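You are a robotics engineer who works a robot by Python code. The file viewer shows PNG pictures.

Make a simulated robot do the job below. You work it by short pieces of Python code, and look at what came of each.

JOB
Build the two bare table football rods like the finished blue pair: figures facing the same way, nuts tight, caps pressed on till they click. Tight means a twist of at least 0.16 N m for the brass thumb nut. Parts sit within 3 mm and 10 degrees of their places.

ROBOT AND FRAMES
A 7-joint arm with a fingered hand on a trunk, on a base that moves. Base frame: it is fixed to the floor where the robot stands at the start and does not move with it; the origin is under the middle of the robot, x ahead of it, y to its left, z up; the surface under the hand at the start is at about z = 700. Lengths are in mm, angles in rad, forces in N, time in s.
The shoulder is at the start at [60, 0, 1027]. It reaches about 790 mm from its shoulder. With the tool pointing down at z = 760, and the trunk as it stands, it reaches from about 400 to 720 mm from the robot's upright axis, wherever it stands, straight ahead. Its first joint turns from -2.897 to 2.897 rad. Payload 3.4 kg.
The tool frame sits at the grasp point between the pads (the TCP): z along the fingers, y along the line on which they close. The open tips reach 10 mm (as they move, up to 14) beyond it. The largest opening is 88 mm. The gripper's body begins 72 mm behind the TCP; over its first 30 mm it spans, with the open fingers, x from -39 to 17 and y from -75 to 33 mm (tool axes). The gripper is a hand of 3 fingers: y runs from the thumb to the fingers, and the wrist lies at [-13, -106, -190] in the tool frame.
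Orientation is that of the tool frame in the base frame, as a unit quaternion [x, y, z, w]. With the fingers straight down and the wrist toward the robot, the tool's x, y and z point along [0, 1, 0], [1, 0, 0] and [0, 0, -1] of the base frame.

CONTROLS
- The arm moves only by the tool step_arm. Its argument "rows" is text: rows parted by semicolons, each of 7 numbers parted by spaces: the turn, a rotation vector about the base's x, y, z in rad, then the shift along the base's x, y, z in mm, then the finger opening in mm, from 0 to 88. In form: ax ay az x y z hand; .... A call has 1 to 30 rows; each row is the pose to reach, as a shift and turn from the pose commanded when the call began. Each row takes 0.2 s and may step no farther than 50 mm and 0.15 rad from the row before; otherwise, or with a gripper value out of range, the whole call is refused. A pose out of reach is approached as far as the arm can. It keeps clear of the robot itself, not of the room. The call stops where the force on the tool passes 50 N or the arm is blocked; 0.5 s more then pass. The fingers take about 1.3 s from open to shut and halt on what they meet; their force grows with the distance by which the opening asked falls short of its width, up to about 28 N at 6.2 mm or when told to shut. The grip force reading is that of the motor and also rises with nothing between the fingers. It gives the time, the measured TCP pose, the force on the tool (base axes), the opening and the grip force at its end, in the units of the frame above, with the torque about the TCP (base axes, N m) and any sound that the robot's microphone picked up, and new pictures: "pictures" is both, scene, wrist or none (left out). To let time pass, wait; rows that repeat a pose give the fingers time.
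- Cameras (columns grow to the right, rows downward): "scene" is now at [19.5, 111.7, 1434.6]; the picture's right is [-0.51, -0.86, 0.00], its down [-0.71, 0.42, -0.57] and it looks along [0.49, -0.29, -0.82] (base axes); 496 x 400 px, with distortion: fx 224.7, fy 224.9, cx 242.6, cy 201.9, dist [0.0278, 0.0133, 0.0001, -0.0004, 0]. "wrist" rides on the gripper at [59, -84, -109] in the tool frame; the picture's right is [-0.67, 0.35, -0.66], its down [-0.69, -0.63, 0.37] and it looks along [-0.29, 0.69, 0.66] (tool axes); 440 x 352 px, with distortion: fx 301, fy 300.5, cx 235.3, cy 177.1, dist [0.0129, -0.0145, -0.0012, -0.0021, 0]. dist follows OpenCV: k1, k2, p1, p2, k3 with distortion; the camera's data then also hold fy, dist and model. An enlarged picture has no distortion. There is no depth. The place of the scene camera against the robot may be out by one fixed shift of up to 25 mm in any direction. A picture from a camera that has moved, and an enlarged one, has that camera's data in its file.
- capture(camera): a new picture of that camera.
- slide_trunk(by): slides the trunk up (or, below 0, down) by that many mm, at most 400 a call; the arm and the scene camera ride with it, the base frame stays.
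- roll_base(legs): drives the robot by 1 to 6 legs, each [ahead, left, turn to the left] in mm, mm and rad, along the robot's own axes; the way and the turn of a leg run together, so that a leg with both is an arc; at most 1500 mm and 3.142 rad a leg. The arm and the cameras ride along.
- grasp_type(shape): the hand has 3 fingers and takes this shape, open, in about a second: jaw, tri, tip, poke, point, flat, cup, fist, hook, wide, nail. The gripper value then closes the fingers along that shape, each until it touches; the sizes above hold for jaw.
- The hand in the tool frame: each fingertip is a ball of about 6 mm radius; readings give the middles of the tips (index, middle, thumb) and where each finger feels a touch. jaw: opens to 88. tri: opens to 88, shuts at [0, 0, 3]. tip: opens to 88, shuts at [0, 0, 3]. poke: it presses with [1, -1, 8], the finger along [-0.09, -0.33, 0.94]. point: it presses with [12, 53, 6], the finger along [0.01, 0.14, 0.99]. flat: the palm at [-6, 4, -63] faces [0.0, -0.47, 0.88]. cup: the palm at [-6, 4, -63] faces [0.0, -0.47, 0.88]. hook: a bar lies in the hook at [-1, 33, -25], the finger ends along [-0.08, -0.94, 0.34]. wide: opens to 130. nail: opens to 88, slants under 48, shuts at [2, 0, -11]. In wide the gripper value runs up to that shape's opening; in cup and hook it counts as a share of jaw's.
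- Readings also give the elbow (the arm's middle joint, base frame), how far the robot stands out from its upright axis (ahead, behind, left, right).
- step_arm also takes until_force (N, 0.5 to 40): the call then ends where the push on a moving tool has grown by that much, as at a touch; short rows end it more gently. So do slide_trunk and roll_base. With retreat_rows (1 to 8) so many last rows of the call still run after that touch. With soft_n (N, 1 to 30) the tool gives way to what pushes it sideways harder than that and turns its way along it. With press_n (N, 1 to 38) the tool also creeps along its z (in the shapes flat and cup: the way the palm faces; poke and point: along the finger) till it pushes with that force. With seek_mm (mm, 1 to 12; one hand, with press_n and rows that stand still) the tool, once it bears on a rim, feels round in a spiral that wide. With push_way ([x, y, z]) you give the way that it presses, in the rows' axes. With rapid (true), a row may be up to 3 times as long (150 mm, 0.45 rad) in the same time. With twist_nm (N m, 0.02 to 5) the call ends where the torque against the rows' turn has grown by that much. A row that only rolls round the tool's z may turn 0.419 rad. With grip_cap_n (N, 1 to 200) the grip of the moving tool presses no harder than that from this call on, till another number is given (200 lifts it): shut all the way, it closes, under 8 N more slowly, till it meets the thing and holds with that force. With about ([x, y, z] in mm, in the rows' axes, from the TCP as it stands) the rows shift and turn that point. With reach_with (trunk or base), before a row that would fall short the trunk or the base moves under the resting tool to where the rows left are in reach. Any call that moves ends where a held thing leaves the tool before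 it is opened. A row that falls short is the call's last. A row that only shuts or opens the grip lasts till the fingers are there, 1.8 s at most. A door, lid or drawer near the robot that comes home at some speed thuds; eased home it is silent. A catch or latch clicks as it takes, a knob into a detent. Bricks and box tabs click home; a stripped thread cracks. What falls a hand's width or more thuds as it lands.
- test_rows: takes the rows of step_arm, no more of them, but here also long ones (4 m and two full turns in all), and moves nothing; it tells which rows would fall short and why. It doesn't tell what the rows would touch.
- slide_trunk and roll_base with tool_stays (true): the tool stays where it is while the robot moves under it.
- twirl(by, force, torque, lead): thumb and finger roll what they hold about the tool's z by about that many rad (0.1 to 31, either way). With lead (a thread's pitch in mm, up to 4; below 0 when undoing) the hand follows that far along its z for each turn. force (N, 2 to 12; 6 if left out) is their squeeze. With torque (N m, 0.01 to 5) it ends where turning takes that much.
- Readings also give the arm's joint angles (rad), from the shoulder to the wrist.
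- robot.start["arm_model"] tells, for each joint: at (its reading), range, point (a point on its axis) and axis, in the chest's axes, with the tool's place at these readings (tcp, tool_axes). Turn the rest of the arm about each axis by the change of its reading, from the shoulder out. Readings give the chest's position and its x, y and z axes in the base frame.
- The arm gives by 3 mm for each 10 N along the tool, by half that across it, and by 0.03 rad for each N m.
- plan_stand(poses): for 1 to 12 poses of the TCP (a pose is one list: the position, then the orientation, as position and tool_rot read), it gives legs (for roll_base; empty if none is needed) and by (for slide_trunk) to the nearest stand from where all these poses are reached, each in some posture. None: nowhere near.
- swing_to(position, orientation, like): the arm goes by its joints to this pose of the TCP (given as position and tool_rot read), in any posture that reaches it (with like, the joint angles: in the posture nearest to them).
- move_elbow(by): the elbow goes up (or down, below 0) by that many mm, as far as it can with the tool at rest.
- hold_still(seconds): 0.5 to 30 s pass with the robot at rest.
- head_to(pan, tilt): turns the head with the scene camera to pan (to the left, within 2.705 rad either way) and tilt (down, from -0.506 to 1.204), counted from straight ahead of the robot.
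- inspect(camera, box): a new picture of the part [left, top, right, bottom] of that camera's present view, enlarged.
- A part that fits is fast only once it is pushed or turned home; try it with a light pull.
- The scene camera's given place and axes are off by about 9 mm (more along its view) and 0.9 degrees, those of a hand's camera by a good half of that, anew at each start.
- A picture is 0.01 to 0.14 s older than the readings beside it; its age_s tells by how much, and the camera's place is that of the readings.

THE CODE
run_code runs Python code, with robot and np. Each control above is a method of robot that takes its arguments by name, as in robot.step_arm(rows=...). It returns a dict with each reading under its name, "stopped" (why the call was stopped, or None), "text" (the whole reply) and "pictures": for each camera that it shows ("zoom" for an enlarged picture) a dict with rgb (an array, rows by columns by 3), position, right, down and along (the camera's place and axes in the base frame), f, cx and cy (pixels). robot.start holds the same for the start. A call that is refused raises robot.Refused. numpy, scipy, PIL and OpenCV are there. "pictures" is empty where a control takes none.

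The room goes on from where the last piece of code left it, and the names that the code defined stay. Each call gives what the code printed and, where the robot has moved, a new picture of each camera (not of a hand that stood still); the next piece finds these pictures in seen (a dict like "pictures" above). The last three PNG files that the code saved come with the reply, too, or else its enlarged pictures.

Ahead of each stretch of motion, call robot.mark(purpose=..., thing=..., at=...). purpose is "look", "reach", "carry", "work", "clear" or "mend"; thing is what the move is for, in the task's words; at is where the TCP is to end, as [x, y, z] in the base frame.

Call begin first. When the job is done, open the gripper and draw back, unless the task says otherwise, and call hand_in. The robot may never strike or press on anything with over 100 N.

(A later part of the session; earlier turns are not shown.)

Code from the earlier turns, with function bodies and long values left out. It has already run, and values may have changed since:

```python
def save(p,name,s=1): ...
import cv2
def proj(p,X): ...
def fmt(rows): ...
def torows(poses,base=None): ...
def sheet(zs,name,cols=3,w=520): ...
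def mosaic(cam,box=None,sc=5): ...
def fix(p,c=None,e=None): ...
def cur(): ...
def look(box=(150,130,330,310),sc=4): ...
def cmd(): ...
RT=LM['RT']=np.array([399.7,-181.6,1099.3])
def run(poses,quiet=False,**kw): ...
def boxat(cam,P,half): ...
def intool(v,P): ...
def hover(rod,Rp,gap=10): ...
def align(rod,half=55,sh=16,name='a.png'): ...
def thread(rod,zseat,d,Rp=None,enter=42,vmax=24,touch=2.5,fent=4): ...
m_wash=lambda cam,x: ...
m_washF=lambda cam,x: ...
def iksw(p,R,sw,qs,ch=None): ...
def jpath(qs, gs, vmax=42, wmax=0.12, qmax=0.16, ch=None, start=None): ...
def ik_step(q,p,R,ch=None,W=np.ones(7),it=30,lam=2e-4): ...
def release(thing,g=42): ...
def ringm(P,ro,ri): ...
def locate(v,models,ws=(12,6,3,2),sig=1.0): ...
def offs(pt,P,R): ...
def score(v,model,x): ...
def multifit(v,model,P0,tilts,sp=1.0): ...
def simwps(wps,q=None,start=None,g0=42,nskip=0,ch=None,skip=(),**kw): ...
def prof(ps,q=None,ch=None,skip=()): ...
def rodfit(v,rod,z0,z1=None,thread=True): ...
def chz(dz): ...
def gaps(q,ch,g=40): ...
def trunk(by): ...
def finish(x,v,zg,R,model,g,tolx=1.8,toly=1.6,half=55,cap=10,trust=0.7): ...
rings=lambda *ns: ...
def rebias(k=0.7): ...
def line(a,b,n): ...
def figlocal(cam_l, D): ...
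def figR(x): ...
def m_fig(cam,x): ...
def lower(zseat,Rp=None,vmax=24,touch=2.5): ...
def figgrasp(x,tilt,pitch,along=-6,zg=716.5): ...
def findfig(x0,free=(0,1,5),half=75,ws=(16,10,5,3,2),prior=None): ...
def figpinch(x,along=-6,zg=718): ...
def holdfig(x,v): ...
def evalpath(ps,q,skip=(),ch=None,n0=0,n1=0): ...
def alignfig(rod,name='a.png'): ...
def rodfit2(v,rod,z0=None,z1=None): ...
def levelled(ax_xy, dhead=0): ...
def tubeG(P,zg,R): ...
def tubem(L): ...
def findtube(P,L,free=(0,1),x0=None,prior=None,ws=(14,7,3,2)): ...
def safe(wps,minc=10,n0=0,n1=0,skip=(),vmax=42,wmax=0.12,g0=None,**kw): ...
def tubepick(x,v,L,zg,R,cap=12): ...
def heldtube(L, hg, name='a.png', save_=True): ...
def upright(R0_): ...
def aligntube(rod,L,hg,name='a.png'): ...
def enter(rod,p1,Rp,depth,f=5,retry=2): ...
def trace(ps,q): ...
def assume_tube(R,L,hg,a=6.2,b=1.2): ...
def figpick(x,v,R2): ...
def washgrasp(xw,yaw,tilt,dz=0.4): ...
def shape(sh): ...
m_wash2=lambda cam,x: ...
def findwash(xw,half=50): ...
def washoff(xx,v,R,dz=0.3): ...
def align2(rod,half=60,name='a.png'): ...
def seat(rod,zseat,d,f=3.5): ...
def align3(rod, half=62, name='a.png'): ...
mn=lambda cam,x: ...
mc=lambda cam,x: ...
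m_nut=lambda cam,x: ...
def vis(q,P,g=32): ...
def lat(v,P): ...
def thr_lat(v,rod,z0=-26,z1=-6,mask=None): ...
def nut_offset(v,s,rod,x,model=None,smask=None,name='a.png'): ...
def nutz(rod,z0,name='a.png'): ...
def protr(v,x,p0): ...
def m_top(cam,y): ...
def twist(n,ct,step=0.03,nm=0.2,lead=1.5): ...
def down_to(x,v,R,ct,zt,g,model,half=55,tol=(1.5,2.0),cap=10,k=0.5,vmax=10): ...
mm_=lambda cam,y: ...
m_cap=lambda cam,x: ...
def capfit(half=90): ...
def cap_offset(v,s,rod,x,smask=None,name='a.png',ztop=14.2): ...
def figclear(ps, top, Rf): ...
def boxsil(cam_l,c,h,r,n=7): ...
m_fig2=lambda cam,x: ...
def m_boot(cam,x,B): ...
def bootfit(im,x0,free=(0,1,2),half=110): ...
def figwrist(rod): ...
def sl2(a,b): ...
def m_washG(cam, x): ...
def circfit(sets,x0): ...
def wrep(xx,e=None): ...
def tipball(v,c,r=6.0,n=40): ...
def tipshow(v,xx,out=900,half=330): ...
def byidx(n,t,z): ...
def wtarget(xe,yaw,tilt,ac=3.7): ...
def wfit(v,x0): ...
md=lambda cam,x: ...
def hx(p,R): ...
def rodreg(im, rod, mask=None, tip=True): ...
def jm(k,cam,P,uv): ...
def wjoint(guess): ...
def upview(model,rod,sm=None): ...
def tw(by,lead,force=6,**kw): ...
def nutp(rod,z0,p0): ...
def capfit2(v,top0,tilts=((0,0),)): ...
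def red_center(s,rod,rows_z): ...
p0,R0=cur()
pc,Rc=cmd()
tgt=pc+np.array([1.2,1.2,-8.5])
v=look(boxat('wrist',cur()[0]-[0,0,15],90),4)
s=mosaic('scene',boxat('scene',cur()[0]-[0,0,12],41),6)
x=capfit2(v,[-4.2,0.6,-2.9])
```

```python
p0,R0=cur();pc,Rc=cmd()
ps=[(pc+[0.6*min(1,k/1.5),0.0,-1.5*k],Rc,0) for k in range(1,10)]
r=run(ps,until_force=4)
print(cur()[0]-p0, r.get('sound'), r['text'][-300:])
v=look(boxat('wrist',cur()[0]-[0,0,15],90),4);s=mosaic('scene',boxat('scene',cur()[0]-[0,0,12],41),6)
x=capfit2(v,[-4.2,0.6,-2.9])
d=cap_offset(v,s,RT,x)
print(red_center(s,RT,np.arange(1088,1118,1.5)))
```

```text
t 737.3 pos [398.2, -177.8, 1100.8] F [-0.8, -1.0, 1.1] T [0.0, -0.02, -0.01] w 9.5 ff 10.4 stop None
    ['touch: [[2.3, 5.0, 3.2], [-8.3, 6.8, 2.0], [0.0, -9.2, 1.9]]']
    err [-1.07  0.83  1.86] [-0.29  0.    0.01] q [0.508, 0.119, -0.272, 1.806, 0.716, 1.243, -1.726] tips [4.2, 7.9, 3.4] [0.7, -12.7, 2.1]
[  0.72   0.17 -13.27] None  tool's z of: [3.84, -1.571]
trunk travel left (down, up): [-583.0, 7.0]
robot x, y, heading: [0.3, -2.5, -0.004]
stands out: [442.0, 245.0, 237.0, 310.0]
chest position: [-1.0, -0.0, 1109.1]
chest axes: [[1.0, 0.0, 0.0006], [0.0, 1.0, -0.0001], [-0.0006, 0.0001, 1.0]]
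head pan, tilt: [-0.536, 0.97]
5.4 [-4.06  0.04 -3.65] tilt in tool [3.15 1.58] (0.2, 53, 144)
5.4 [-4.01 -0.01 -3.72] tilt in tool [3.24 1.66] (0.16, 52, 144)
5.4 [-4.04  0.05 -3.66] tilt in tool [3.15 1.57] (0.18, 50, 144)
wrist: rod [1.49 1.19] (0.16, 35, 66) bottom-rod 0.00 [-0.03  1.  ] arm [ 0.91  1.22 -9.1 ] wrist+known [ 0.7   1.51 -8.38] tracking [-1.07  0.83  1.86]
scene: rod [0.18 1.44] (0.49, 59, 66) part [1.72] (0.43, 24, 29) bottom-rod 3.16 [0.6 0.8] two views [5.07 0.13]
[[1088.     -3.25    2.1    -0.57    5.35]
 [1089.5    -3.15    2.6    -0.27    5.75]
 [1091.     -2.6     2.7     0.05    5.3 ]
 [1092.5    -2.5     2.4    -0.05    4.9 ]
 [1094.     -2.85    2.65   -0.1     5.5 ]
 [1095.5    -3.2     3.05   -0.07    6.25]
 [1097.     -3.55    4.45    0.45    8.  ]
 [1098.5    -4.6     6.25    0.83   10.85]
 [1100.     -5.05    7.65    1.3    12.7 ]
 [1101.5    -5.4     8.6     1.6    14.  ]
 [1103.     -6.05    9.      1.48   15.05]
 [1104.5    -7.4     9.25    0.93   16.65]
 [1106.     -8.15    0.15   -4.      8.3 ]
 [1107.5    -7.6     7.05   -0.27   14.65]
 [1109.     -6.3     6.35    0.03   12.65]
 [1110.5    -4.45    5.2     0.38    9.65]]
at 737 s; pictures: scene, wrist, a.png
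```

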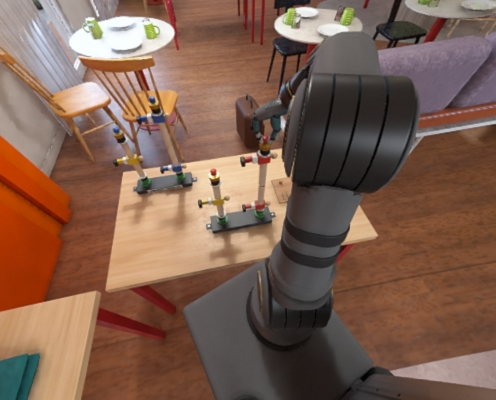

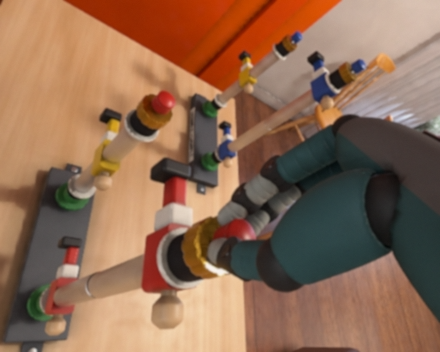

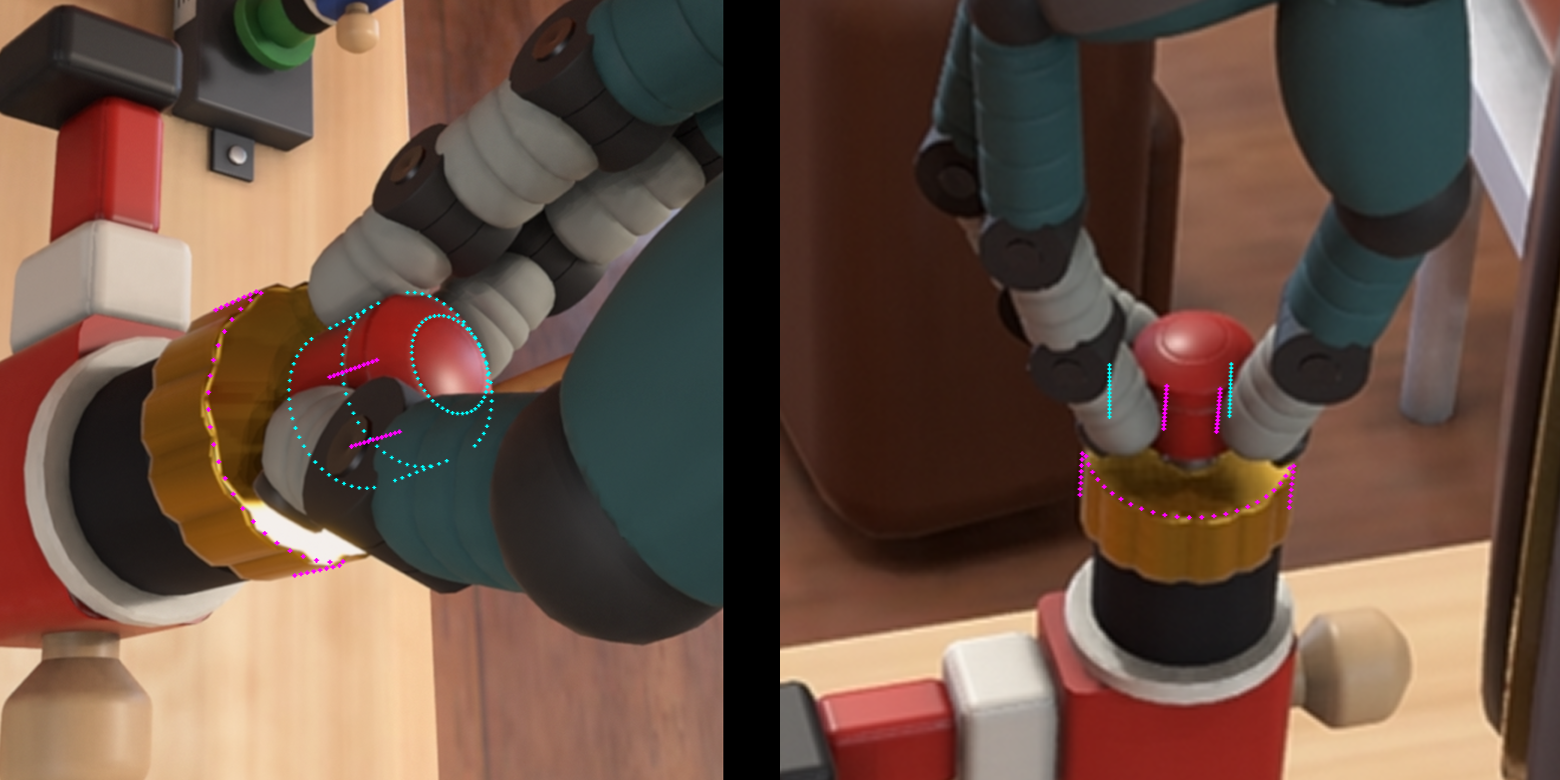

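```python
p0,R0=cur();pc,Rc=cmd()
robot.mark(purpose='work',thing='red cap pressed on the tall rod till it clicks',at=[float(a) for a in (p0+[0,0,-3])])
ps=[(pc+[0,0,-1.0*k],Rc,0) for k in range(1,9)]
r=run(ps,until_force=15,grip_cap_n=18)
print(cur()[0]-p0);print(r['text'])
v=look(boxat('wrist',cur()[0]-[0,0,15],90),4);s=mosaic('scene',boxat('scene',cur()[0]-[0,0,12],41),6)
x=capfit2(v,[-4.2,0.3,-3.6])
d=cap_offset(v,s,RT,x)
```

```text
t 739.3 pos [393.8, -176.8, 1095.0] F [-10.7, 0.6, 11.1] T [-0.02, -0.06, -0.03] w 6.9 ff 17.7 stop None
    ['touch: [[1.1, 0.0, 1.6], [-7.3, 9.7, 3.4], [-0.6, -5.5, 2.8]]', 'heard: snap']
    err [-4.74  2.07  5.02] [-0.36 -0.22 -0.01] q [0.508, 0.119, -0.272, 1.822, 0.721, 1.227, -1.738] tips [4.3, -5.0, -1.0] [0.8, -8.3, 0.3]
[-3.67  1.23 -4.84]
t: 739.3
position: [393.8, -176.8, 1095.0]
tool_rot: [0.423, 0.906, -0.002, 0.003]
force: [-10.7, 0.6, 11.1]
wrist_torque: [-0.02, -0.06, -0.03]
width: 6.9
finger_force: 17.7
shape: jaw
fingertips: [[4.3, -5.0, -1.0], [-10.1, 12.4, 3.5], [0.8, -8.3, 0.3]]
touch: [[1.1, 0.0, 1.6], [-7.3, 9.7, 3.4], [-0.6, -5.5, 2.8]]
joint angles: [0.508, 0.119, -0.272, 1.822, 0.721, 1.227, -1.738]
elbow: [110.8, -41.6, 1364.5]
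joints allow a turn about the tool's z of: [4.014, -1.745]
trunk travel left (down, up): [-583.0, 7.0]
robot x, y, heading: [0.2, -2.5, -0.004]
stands out: [440.0, 245.0, 237.0, 309.0]
chest position: [-2.8, 0.7, 1109.1]
chest axes: [[1.0, 0.0, 0.0028], [0.0, 1.0, -0.0006], [-0.0028, 0.0006, 1.0]]
head pan, tilt: [-0.536, 0.97]
heard: snap
2.2 [-4.61  0.65 -5.07] tilt in tool [ 3.51 -1.13] (0.04, 5, 144)
1.7 [-4.57  0.75 -4.47] tilt in tool [16.55 -5.69] (0.16, 4, 144)
0.6 [-4.2  0.3 -3.6] tilt in tool [0. 0.] (0.0, 3, 144)
wrist: rod [0.84 1.96] (0.54, 17, 66) bottom-rod 2.44 [-0.01  1.  ] arm [ -2.21   2.77 -13.92] wrist+known [ -0.89   3.27 -10.82] tracking [-4.74  2.07  5.02]
scene: rod [0.28 1.38] (0.42, 54, 66) part [0.67] (0.44, 21, 29) bottom-rod 2.48 [0.6 0.8] two views [0.87 2.45]
at 739 s; pictures: scene, wrist, a.png
```

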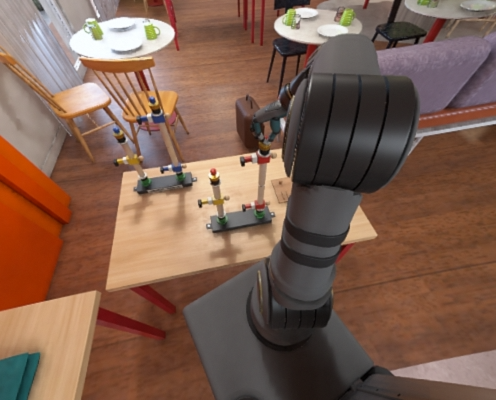

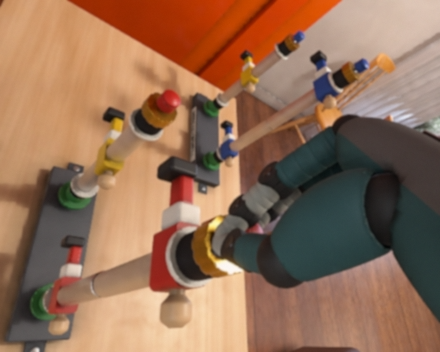

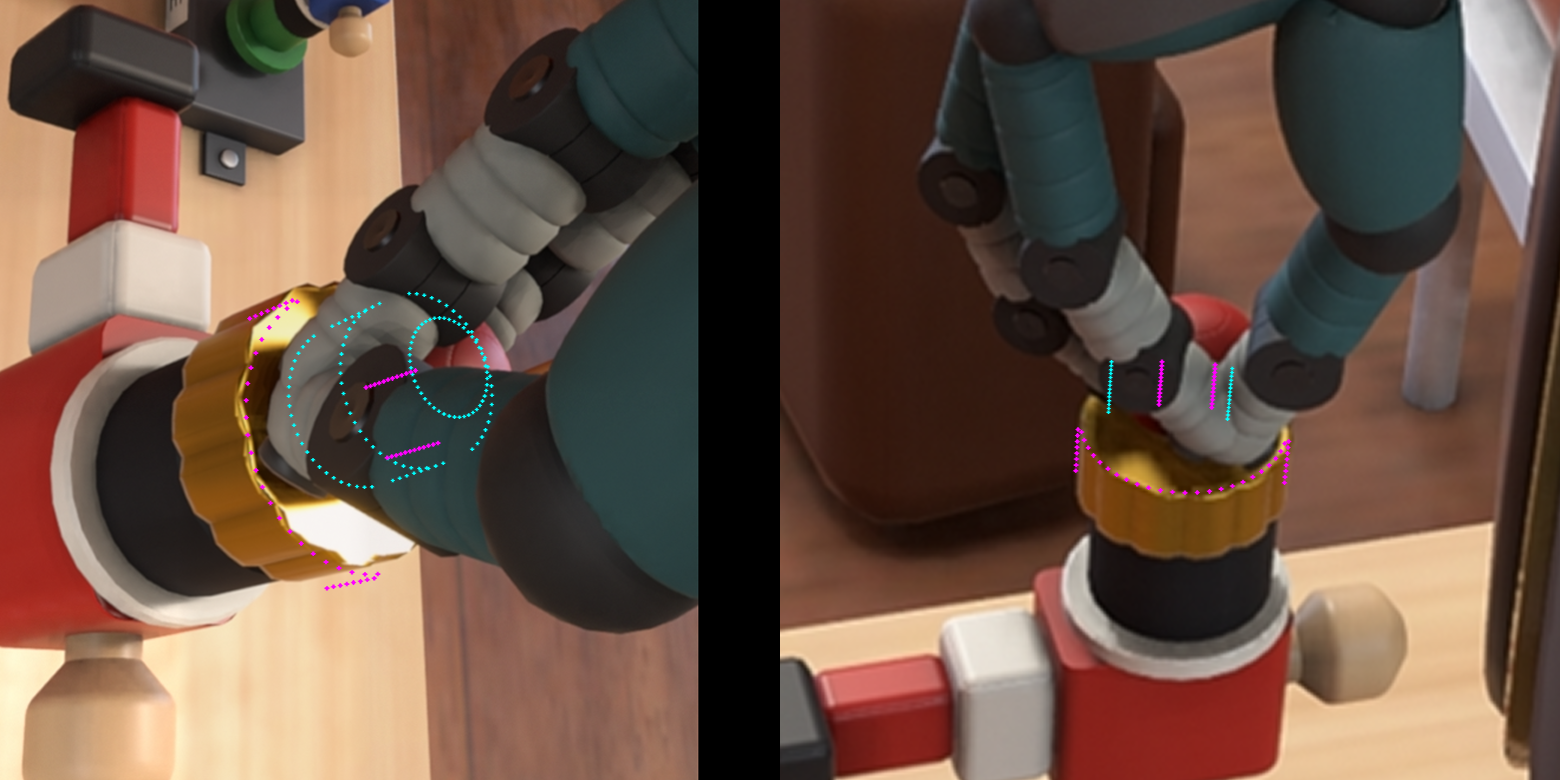

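```python
p1,R1=cur();pc,Rc=cmd();bias=np.array([-1.07,0.83,1.86])
print(p1,p0)
pu=p1-bias+[0,0,2.5]
# where the hand stood before the press, the cap was at tool (-4.05,0.05); centre it at (-2,0)
pcen=np.r_[(p0-bias+Rc.apply([-2.2,0,0]))[:2],p0[2]-bias[2]-1.0]
robot.mark(purpose='mend',thing='grip on the red cap, centred for the light pull',at=[float(a) for a in pcen+bias])
r=run([(pu,Rc,32),(pu+[0,0,0.5],Rc,32),(pu+[0,0,1.0],Rc,32),((pu+pcen)/2+[0,0,1],Rc,32),(pcen,Rc,32)],grip_cap_n=9)
print(r['text'][-60:])
v=look(boxat('wrist',cur()[0]-[0,0,10],90),4);s=mosaic('scene',boxat('scene',cur()[0]-[0,0,8],41),6)
x=capfit2(v,[-2,0,-3.6])
d=cap_offset(v,s,RT,x);save(s,'c.png',2)
```

```text
[ 394.21 -175.77 1095.52] [ 397.89 -177.   1100.36]
t 741.1 pos [399.3, -177.3, 1098.5] F [0.0, 0.2, 0.0] T [-0.02, 0.0, 0.01] w 31.9 ff 0.0 stop None
    err [-1.57  2.71  0.58] [-0.31  0.02  0.08] q [0.508, 0.126, -0.272, 1.801, 0.719, 1.239, -1.728] tips [4.8, 22.3, 2.6] [-0.4, -22.8, 2.7]
002], [-0.0005, 0.0002, 1.0]]
head pan, tilt: [-0.536, 0.97]
5.5 [-3.38 -1.21 -3.51] tilt in tool [ 0.17 -0.43] (0.26, 110, 144)
5.5 [-3.39 -1.2  -3.53] tilt in tool [ 0.08 -0.32] (0.25, 110, 144)
3.9 [-2.19 -1.02 -4.39] tilt in tool [2.79 4.95] (0.45, 85, 144)
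wrist: rod [ 0.49 -0.48] (0.34, 22, 66) bottom-rod 1.41 [-0.03  1.  ] arm [  1.75   2.22 -11.4 ] wrist+known [ -0.04   1.9  -10.8 ] tracking [-1.57  2.71  0.58]
scene: rod [0.07 0.92] (0.26, 59, 66) part [-1.5] (0.25, 28, 29) bottom-rod -0.07 [0.6 0.8] two views [-1.91  1.36]
at 741 s; pictures: scene, wrist, a.png, c.png
```

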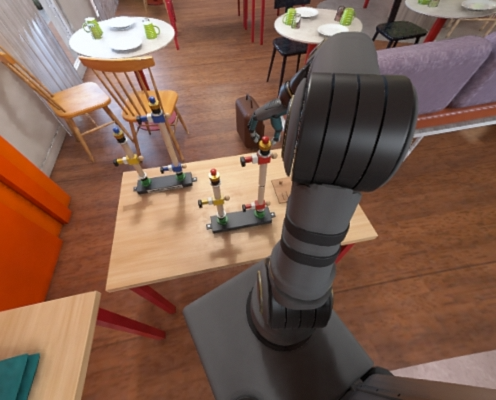

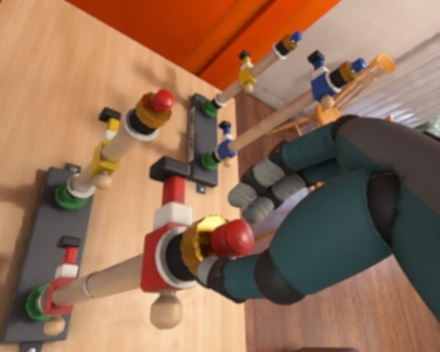

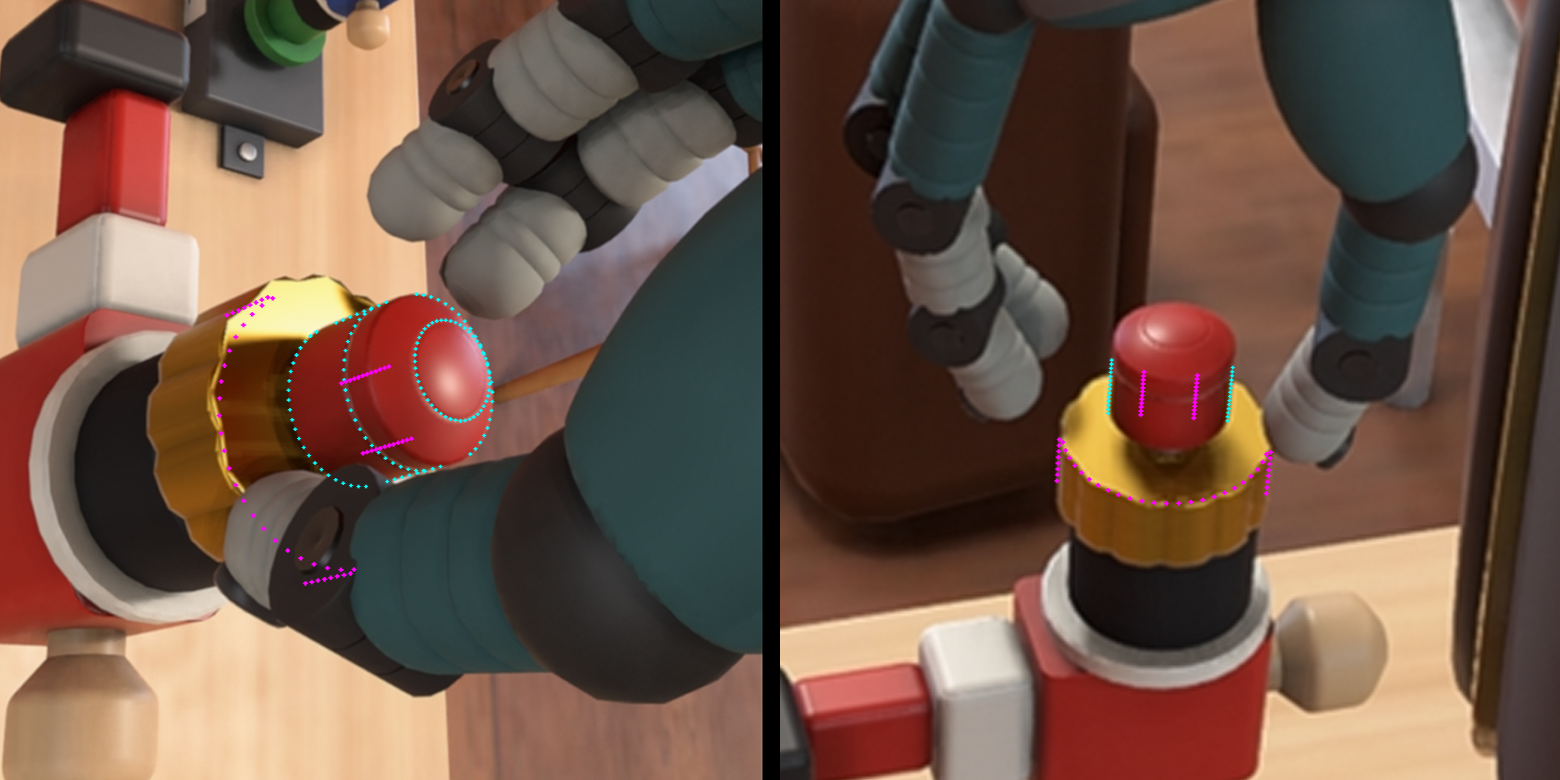

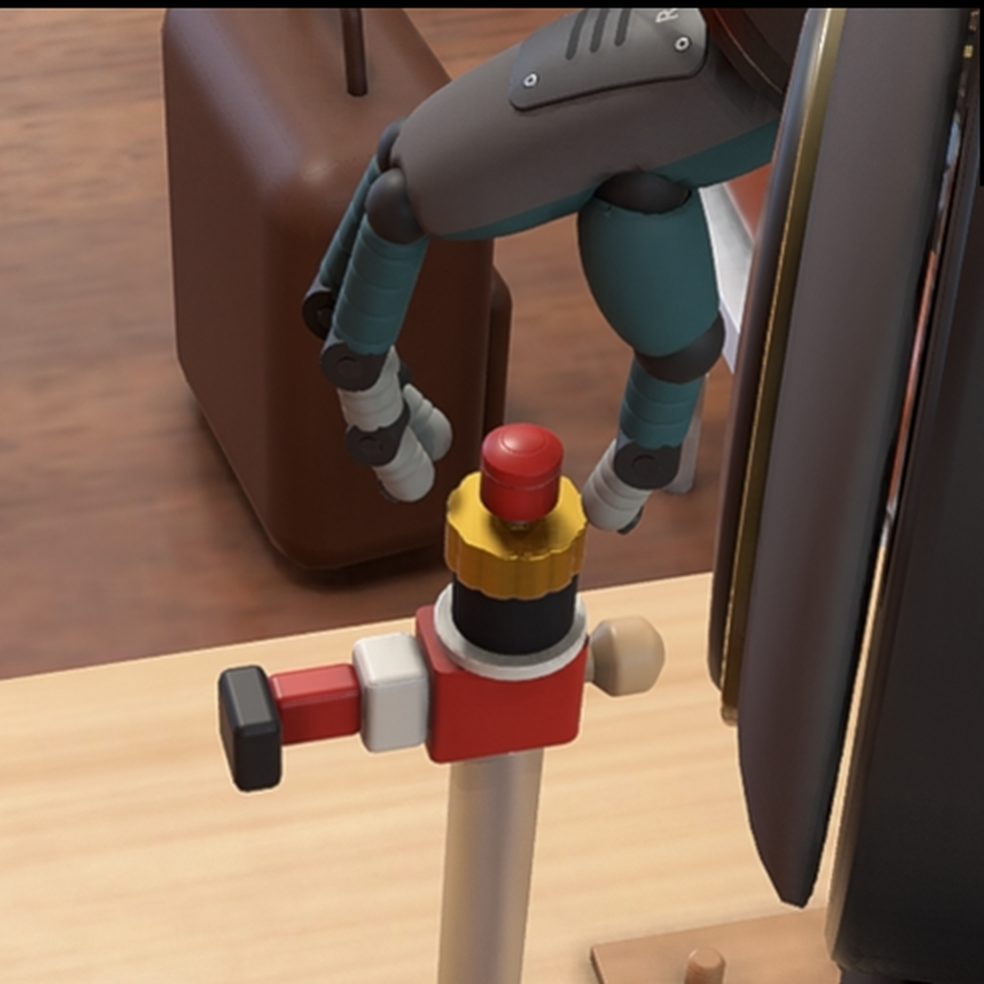

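```python
p1,R1=cur();pc,Rc=cmd()
pg=pc+Rc.apply([-2.0,-1.2,0])
robot.mark(purpose='work',thing='light pull on the red cap of the tall rod',at=[float(a) for a in p1+(pg-pc)+[0,0,2]])
r=run([(pg,Rc,24),(pg,Rc,0)],grip_cap_n=9)
pa=cur()[0];print(r['text'].split('joint angles')[0])
if abs(r['force'][0])<5 and abs(r['force'][1])<5:
    r=run([(pg+[0,0,0.8*k],Rc,0) for k in range(1,6)],until_force=3)
    print(cur()[0]-pa);print(r['text'].split('joint angles')[0], r['text'][-80:])
v=look(boxat('wrist',cur()[0]-[0,0,10],90),4);s=mosaic('scene',boxat('scene',cur()[0]-[0,0,8],41),6)
x=capfit2(v,[-1.6,0,-2.5])
d=cap_offset(v,s,RT,x)
```

```text
t 743.0 pos [399.5, -180.3, 1098.9] F [-1.4, 0.6, 0.7] T [0.04, -0.01, 0.02] w 10.7 ff 9.2 stop None
    ['touch: [[3.7, 8.2, 3.0], [-7.3, 5.9, 3.8], [-0.6, -7.6, 2.0]]']
    err [-0.86  1.64  1.  ] [-0.4  -0.05  0.09] q [0.513, 0.138, -0.274, 1.792, 0.721, 1.244, -1.737] tips [4.7, 11.8, 2.7] [-1.0, -12.2, 2.0]
t: 743.0
position: [399.5, -180.3, 1098.9]
tool_rot: [0.422, 0.906, -0.003, 0.002]
force: [-1.4, 0.6, 0.7]
wrist_torque: [0.04, -0.01, 0.02]
width: 10.7
finger_force: 9.2
shape: jaw
fingertips: [[4.7, 11.8, 2.7], [-8.7, 9.6, 3.7], [-1.0, -12.2, 2.0]]
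touch: [[3.7, 8.2, 3.0], [-7.3, 5.9, 3.8], [-0.6, -7.6, 2.0]]

t 744.3 pos [400.0, -180.5, 1099.1] F [-1.8, 0.0, 0.6] T [0.01, 0.01, 0.03] w 10.8 ff 9.1 stop stopped in row 4: the force on the tool changed by as much as was asked; the commanded pose now lies on the row's line, as far along as the tool got
    ['touch: [[4.1, 8.5, 3.1], [-6.6, 6.4, 2.6], [0.3, -7.8, 2.2]]']
    err [-0.43  1.42 -0.  ] [-0.4  -0.06  0.1 ] q [0.515, 0.14, -0.274, 1.791, 0.723, 1.246, -1.737] tips [4.7, 11.8, 2.7] [-0.2, -11.8, 2.1]
[ 0.42 -0.22  0.23]
t: 744.3
position: [400.0, -180.5, 1099.1]
tool_rot: [0.422, 0.906, -0.003, 0.002]
force: [-1.8, 0.0, 0.6]
wrist_torque: [0.01, 0.01, 0.03]
width: 10.8
finger_force: 9.1
shape: jaw
fingertips: [[4.7, 11.8, 2.7], [-8.7, 9.0, 3.4], [-0.2, -11.8, 2.1]]
touch: [[4.1, 8.5, 3.1], [-6.6, 6.4, 2.6], [0.3, -7.8, 2.2]]
 ked; the commanded pose now lies on the row's line, as far along as the tool got
5.2 [ 0.11  0.46 -4.82] tilt in tool [-0.5  -1.72] (0.28, 80, 144)
5.2 [-0.27  0.65 -4.66] tilt in tool [-2.33 -0.93] (0.28, 76, 144)
4.9 [-0.07  0.03 -4.94] tilt in tool [-1.41 -2.95] (0.3, 70, 144)
wrist: rod [1.52 3.23] (0.45, 30, 66) bottom-rod 0.34 [-0.07  1.  ] arm [  3.39  -1.1  -10.75] wrist+known [ 1.41  1.96 -8.82] tracking [-0.43  1.42 -0.  ]
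scene: rod [0.29 1.65] (0.37, 62, 66) part [-1.53] (0.28, 27, 29) bottom-rod 0.59 [0.6 0.8] two views [0.47 0.38]
at 744 s; pictures: scene, wrist, a.png
```

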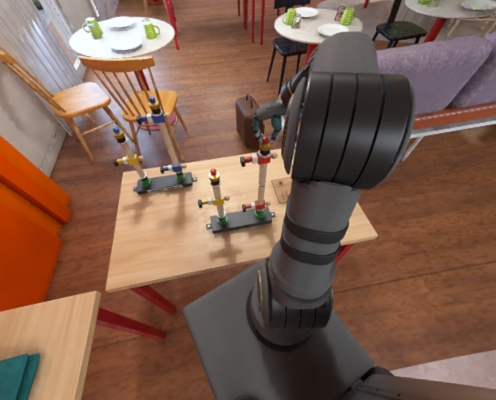

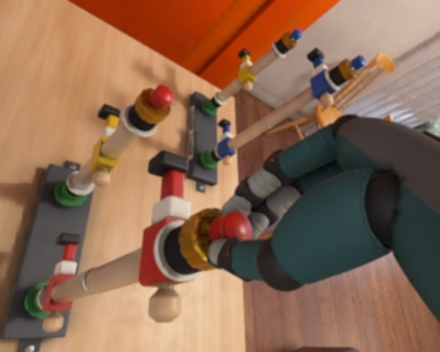

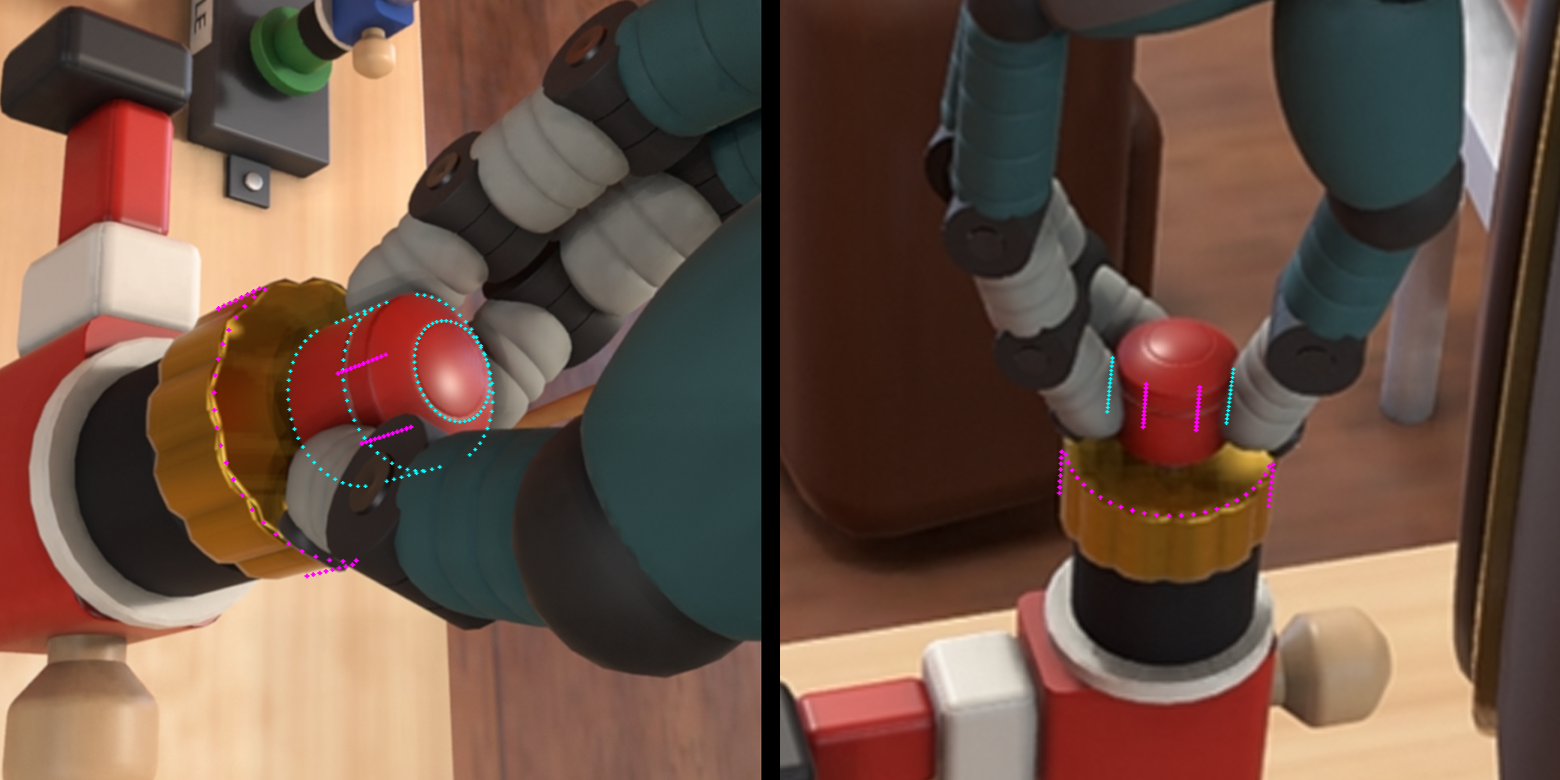

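```python
p1,R1=cur();pc,Rc=cmd()
end=pc+[-10,-70,85]
ps=[(pc,Rc,34),(pc+[0,0,6],Rc,42),(pc+[0,0,22],Rc,50),(pc+[-1,-6,45],Rc,58),(pc+[-4,-24,67],Rc,64),(pc+[-7,-48,79],Rc,70),(pc+[-9,-64,84],Rc,70),(end,Rc,70)]
t=robot.test_rows(rows=fmt(torows(ps,cmd())));print(t['text'][:400])
```

```text
every row is in reach
fingertips at the last pose, as now bent (base frame): [[396.0, -239.0, 1179.0], [403.0, -252.0, 1179.0], [381.0, -259.0, 1180.0]]
at 744 s; pictures: scene, wrist
```

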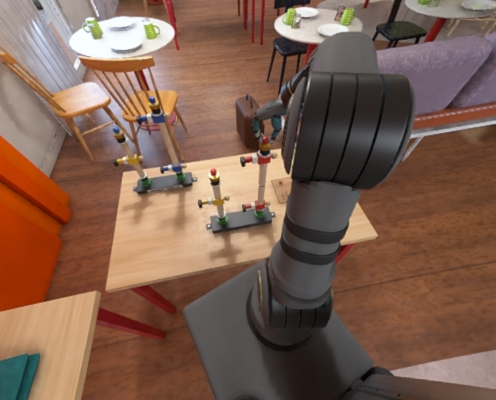

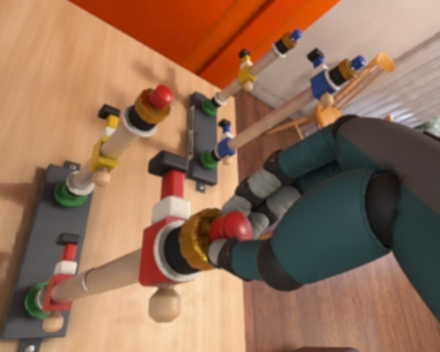

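```python
robot.mark(purpose='clear',thing='finished table football rods',at=[float(a) for a in end])
r=run(ps,grip_cap_n=200);print(r['text'][-60:])
S=mosaic('scene',(95,85,305,245),6);save(S,'a.png')
W=mosaic('wrist',(0,0,330,352),4);save(W,'b.png')
```

```text
t 747.4 pos [390.2, -251.5, 1182.4] F [0.6, -1.1, -1.0] T [0.02, -0.01, 0.04] w 71.1 ff 0.1 stop None
    err [-0.5   1.05 -1.3 ] [-0.33 -0.06  0.13] q [0.641, 0.295, -0.339, 1.325, 0.737, 1.6, -1.672] tips [5.1, 40.2, 2.6] [-0.1, -41.5, 2.9]
001], [-0.0004, 0.0001, 1.0]]
head pan, tilt: [-0.536, 0.97]
at 747 s; pictures: scene, wrist, a.png, b.png
```

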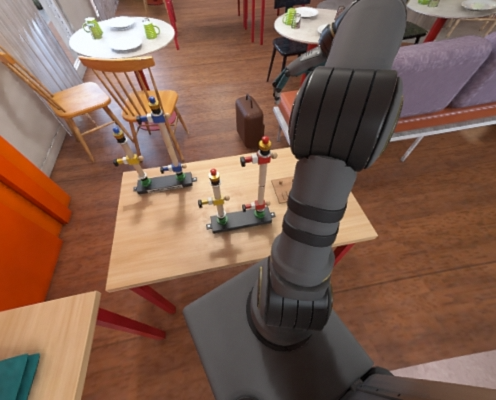

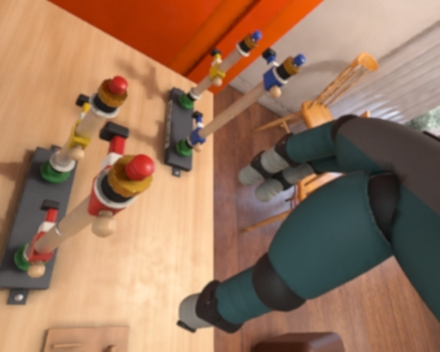

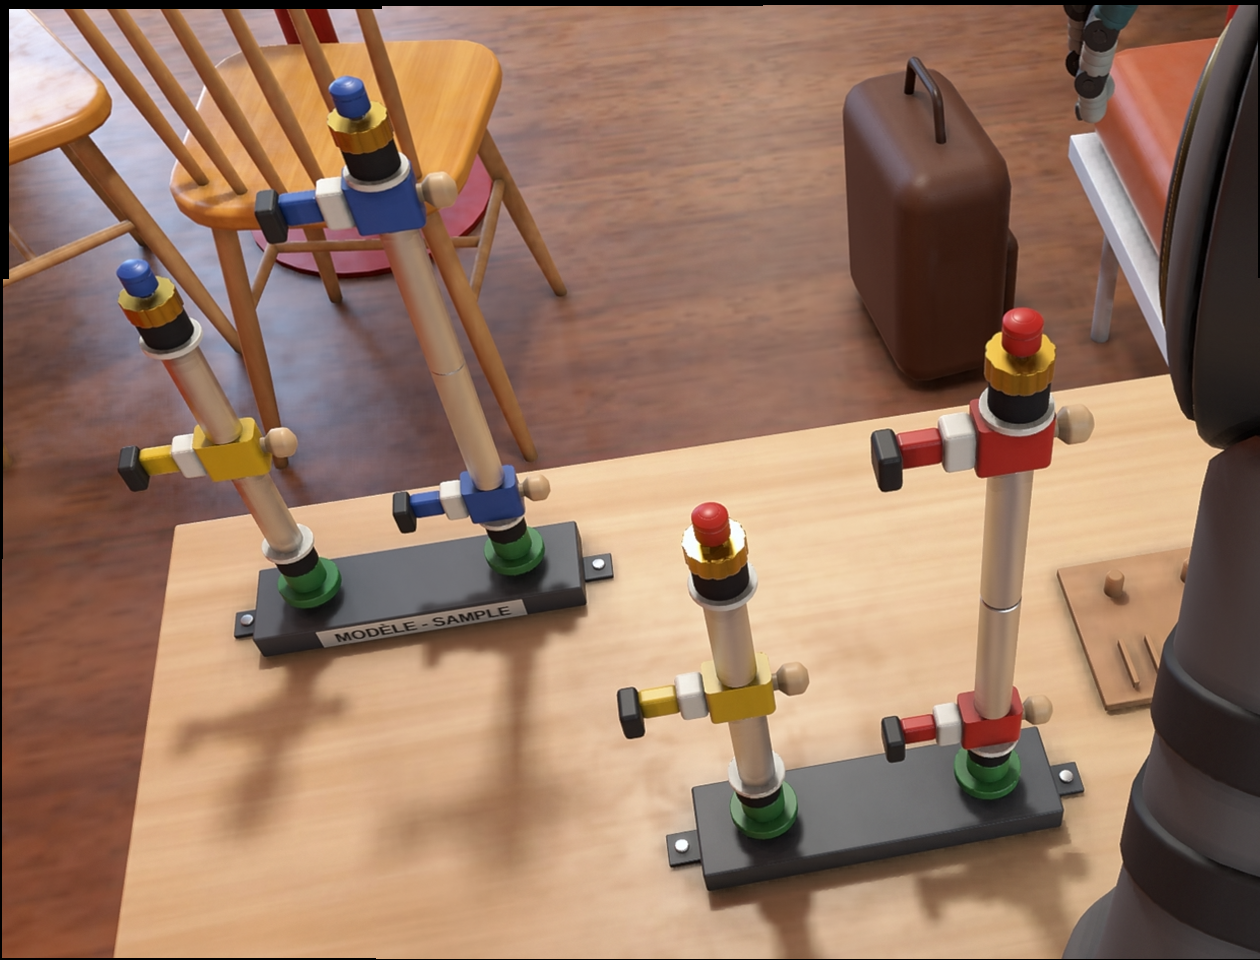

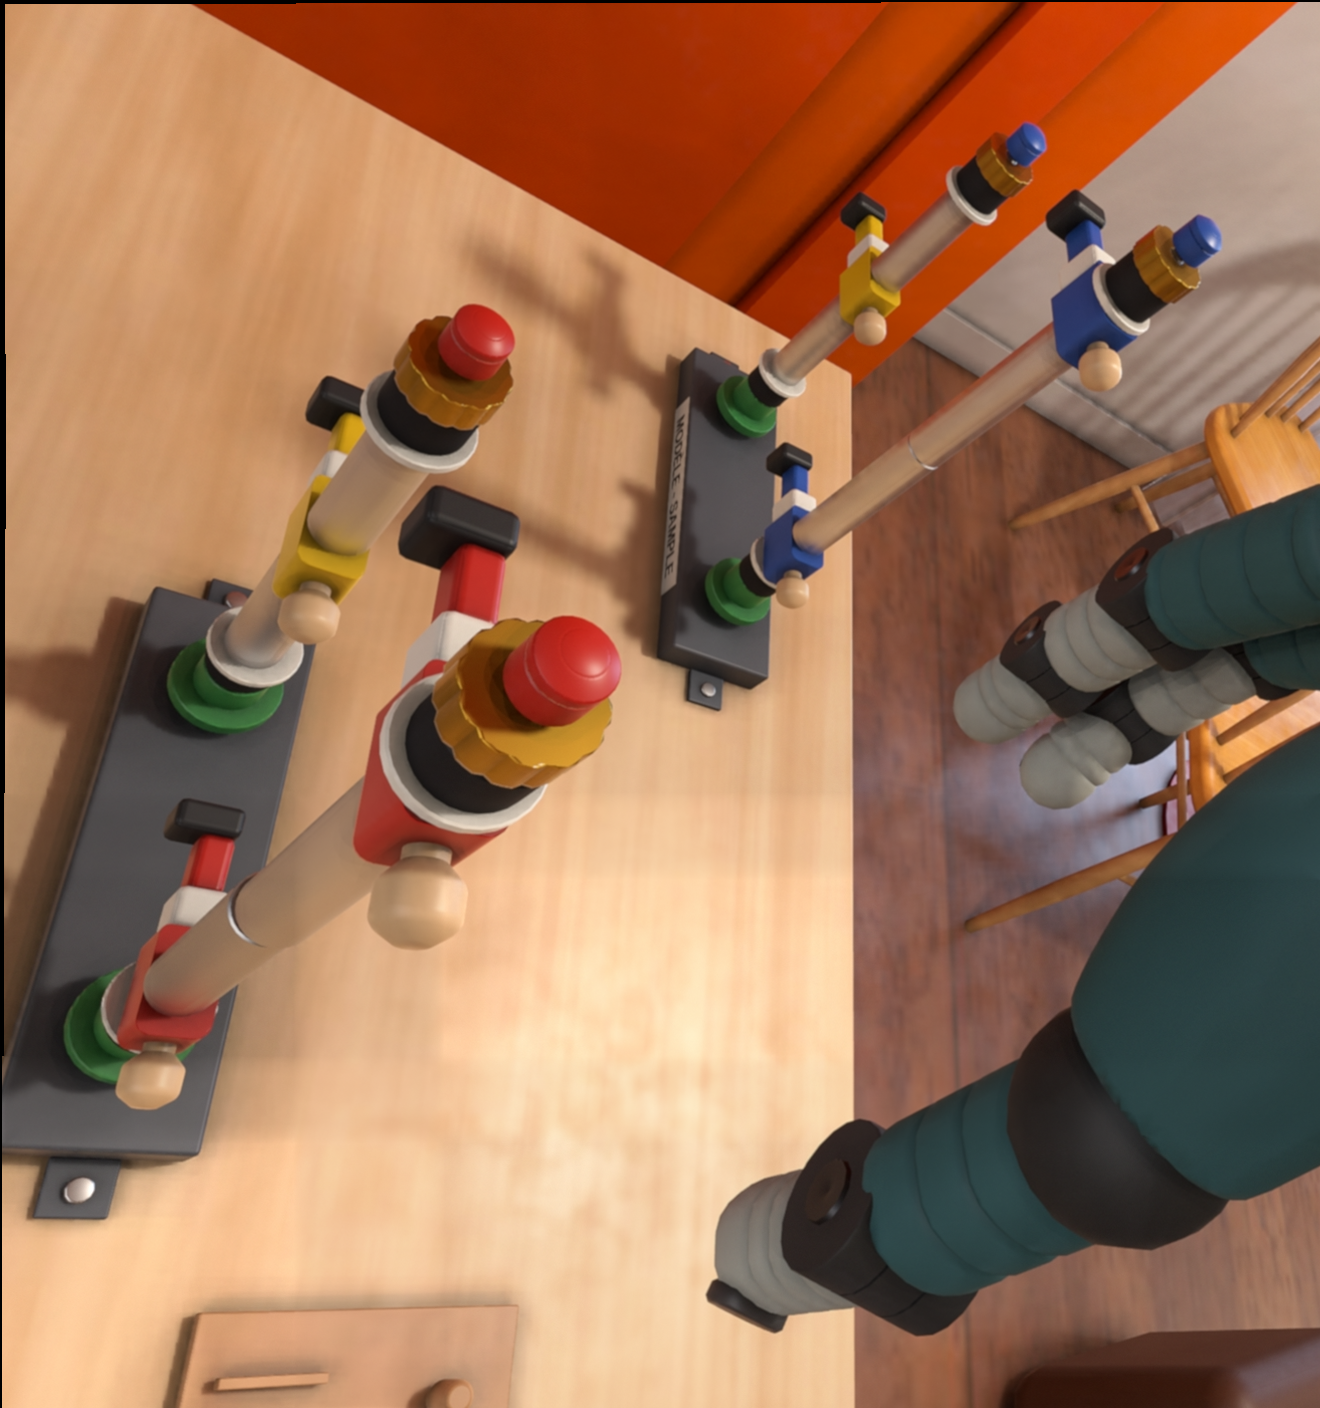

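```python
def _ray(p,uv):
    c=fix(p);d=np.array(c['right'])*(uv[0]-c['cx'])/c['f']+np.array(c['down'])*(uv[1]-c['cy'])/c['f']+np.array(c['along']);return np.array(c['position'],float),d/np.linalg.norm(d)
def _tri(a,b):
    A=np.zeros((3,3));B=np.zeros(3)
    rs=[_ray(S,a),_ray(W,b)]
    for o,d in rs: M=np.eye(3)-np.outer(d,d);A+=M;B+=M@o
    P=np.linalg.solve(A,B);return P,max(np.linalg.norm(np.cross(P-o,d)) for o,d in rs)
def _onz(p,uv,z):
    o,d=_ray(p,uv);return o+d*(z-o[2])/d[2]
F={'model top':((438,190),(271,216),(1101,368),(1076,212)),'own top':((1074,424),(886,460),(418,905),(460,528)),
   'model low':((536,488),(403,511),(792,591),(790,458)),'own low':((1038,710),(893,738),(150,1080),(205,820)),
   'model keeper':((281,442),(132,468),(870,327),(863,210)),'own keeper':((792,678),(630,712),(310,615),(335,402))}
for k,(sh,sf,wh,wf) in F.items():
    H,e=_tri(sh,wh);a=_onz(S,sf,H[2])-_onz(S,sh,H[2]);b=_onz(W,wf,H[2])-_onz(W,wh,H[2])
    print(k,H,round(e,1),'yaw scene %.1f wrist %.1f'%(np.degrees(np.arctan2(a[1],a[0])),np.degrees(np.arctan2(b[1],b[0]))))
for k,(a,b) in {'model tall cap':((348,92),(1200,237)),'own tall cap':((1023,326),(571,662)),'model short cap':((135,273),(1029,141)),'own short cap':((709,517),(482,336))}.items(): print(k,*_tri(a,b))
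ims=[]
for (u,vv,h) in [(356,125,75),(1020,362,95),(152,305,70),(714,552,80)]:
    ims.append(S['rgb'][max(0,vv-h):vv+h,u-h:u+h])
for (u,vv,h) in [(1160,265,85),(520,715,170),(1000,170,70),(450,380,115)]:
    ims.append(W['rgb'][max(0,vv-h):vv+h,u-h:u+h])
sheet(ims,'a.png',cols=4,w=390)
save(mosaic('scene',(255,140,400,260),6),'b.png')
```

```text
model top [ 733.41  -12.34 1036.8 ] 0.7 yaw scene 72.9 wrist 73.2
own top [ 388.76 -209.14 1036.79] 0.1 yaw scene 73.3 wrist 73.5
model low [731.62 -12.41 797.61] 0.6 yaw scene 72.1 wrist 72.9
own low [ 387.46 -208.57  796.71] 0.4 yaw scene 71.6 wrist 72.7
model keeper [781.83 128.29 872.47] 0.9 yaw scene 72.8 wrist 73.3
own keeper [438.19 -67.41 872.26] 0.1 yaw scene 73.2 wrist 75.8
model tall cap [ 742.03   15.22 1099.32] 1.5378496664024082
own tall cap [ 398.01 -180.69 1101.7 ] 0.1670968120993831
model short cap [ 792.48  156.32 1009.4 ] 1.487217719964745
own short cap [ 448.94  -39.8  1011.08] 0.8612739568439902
at 747 s; pictures: a.png, b.png
```

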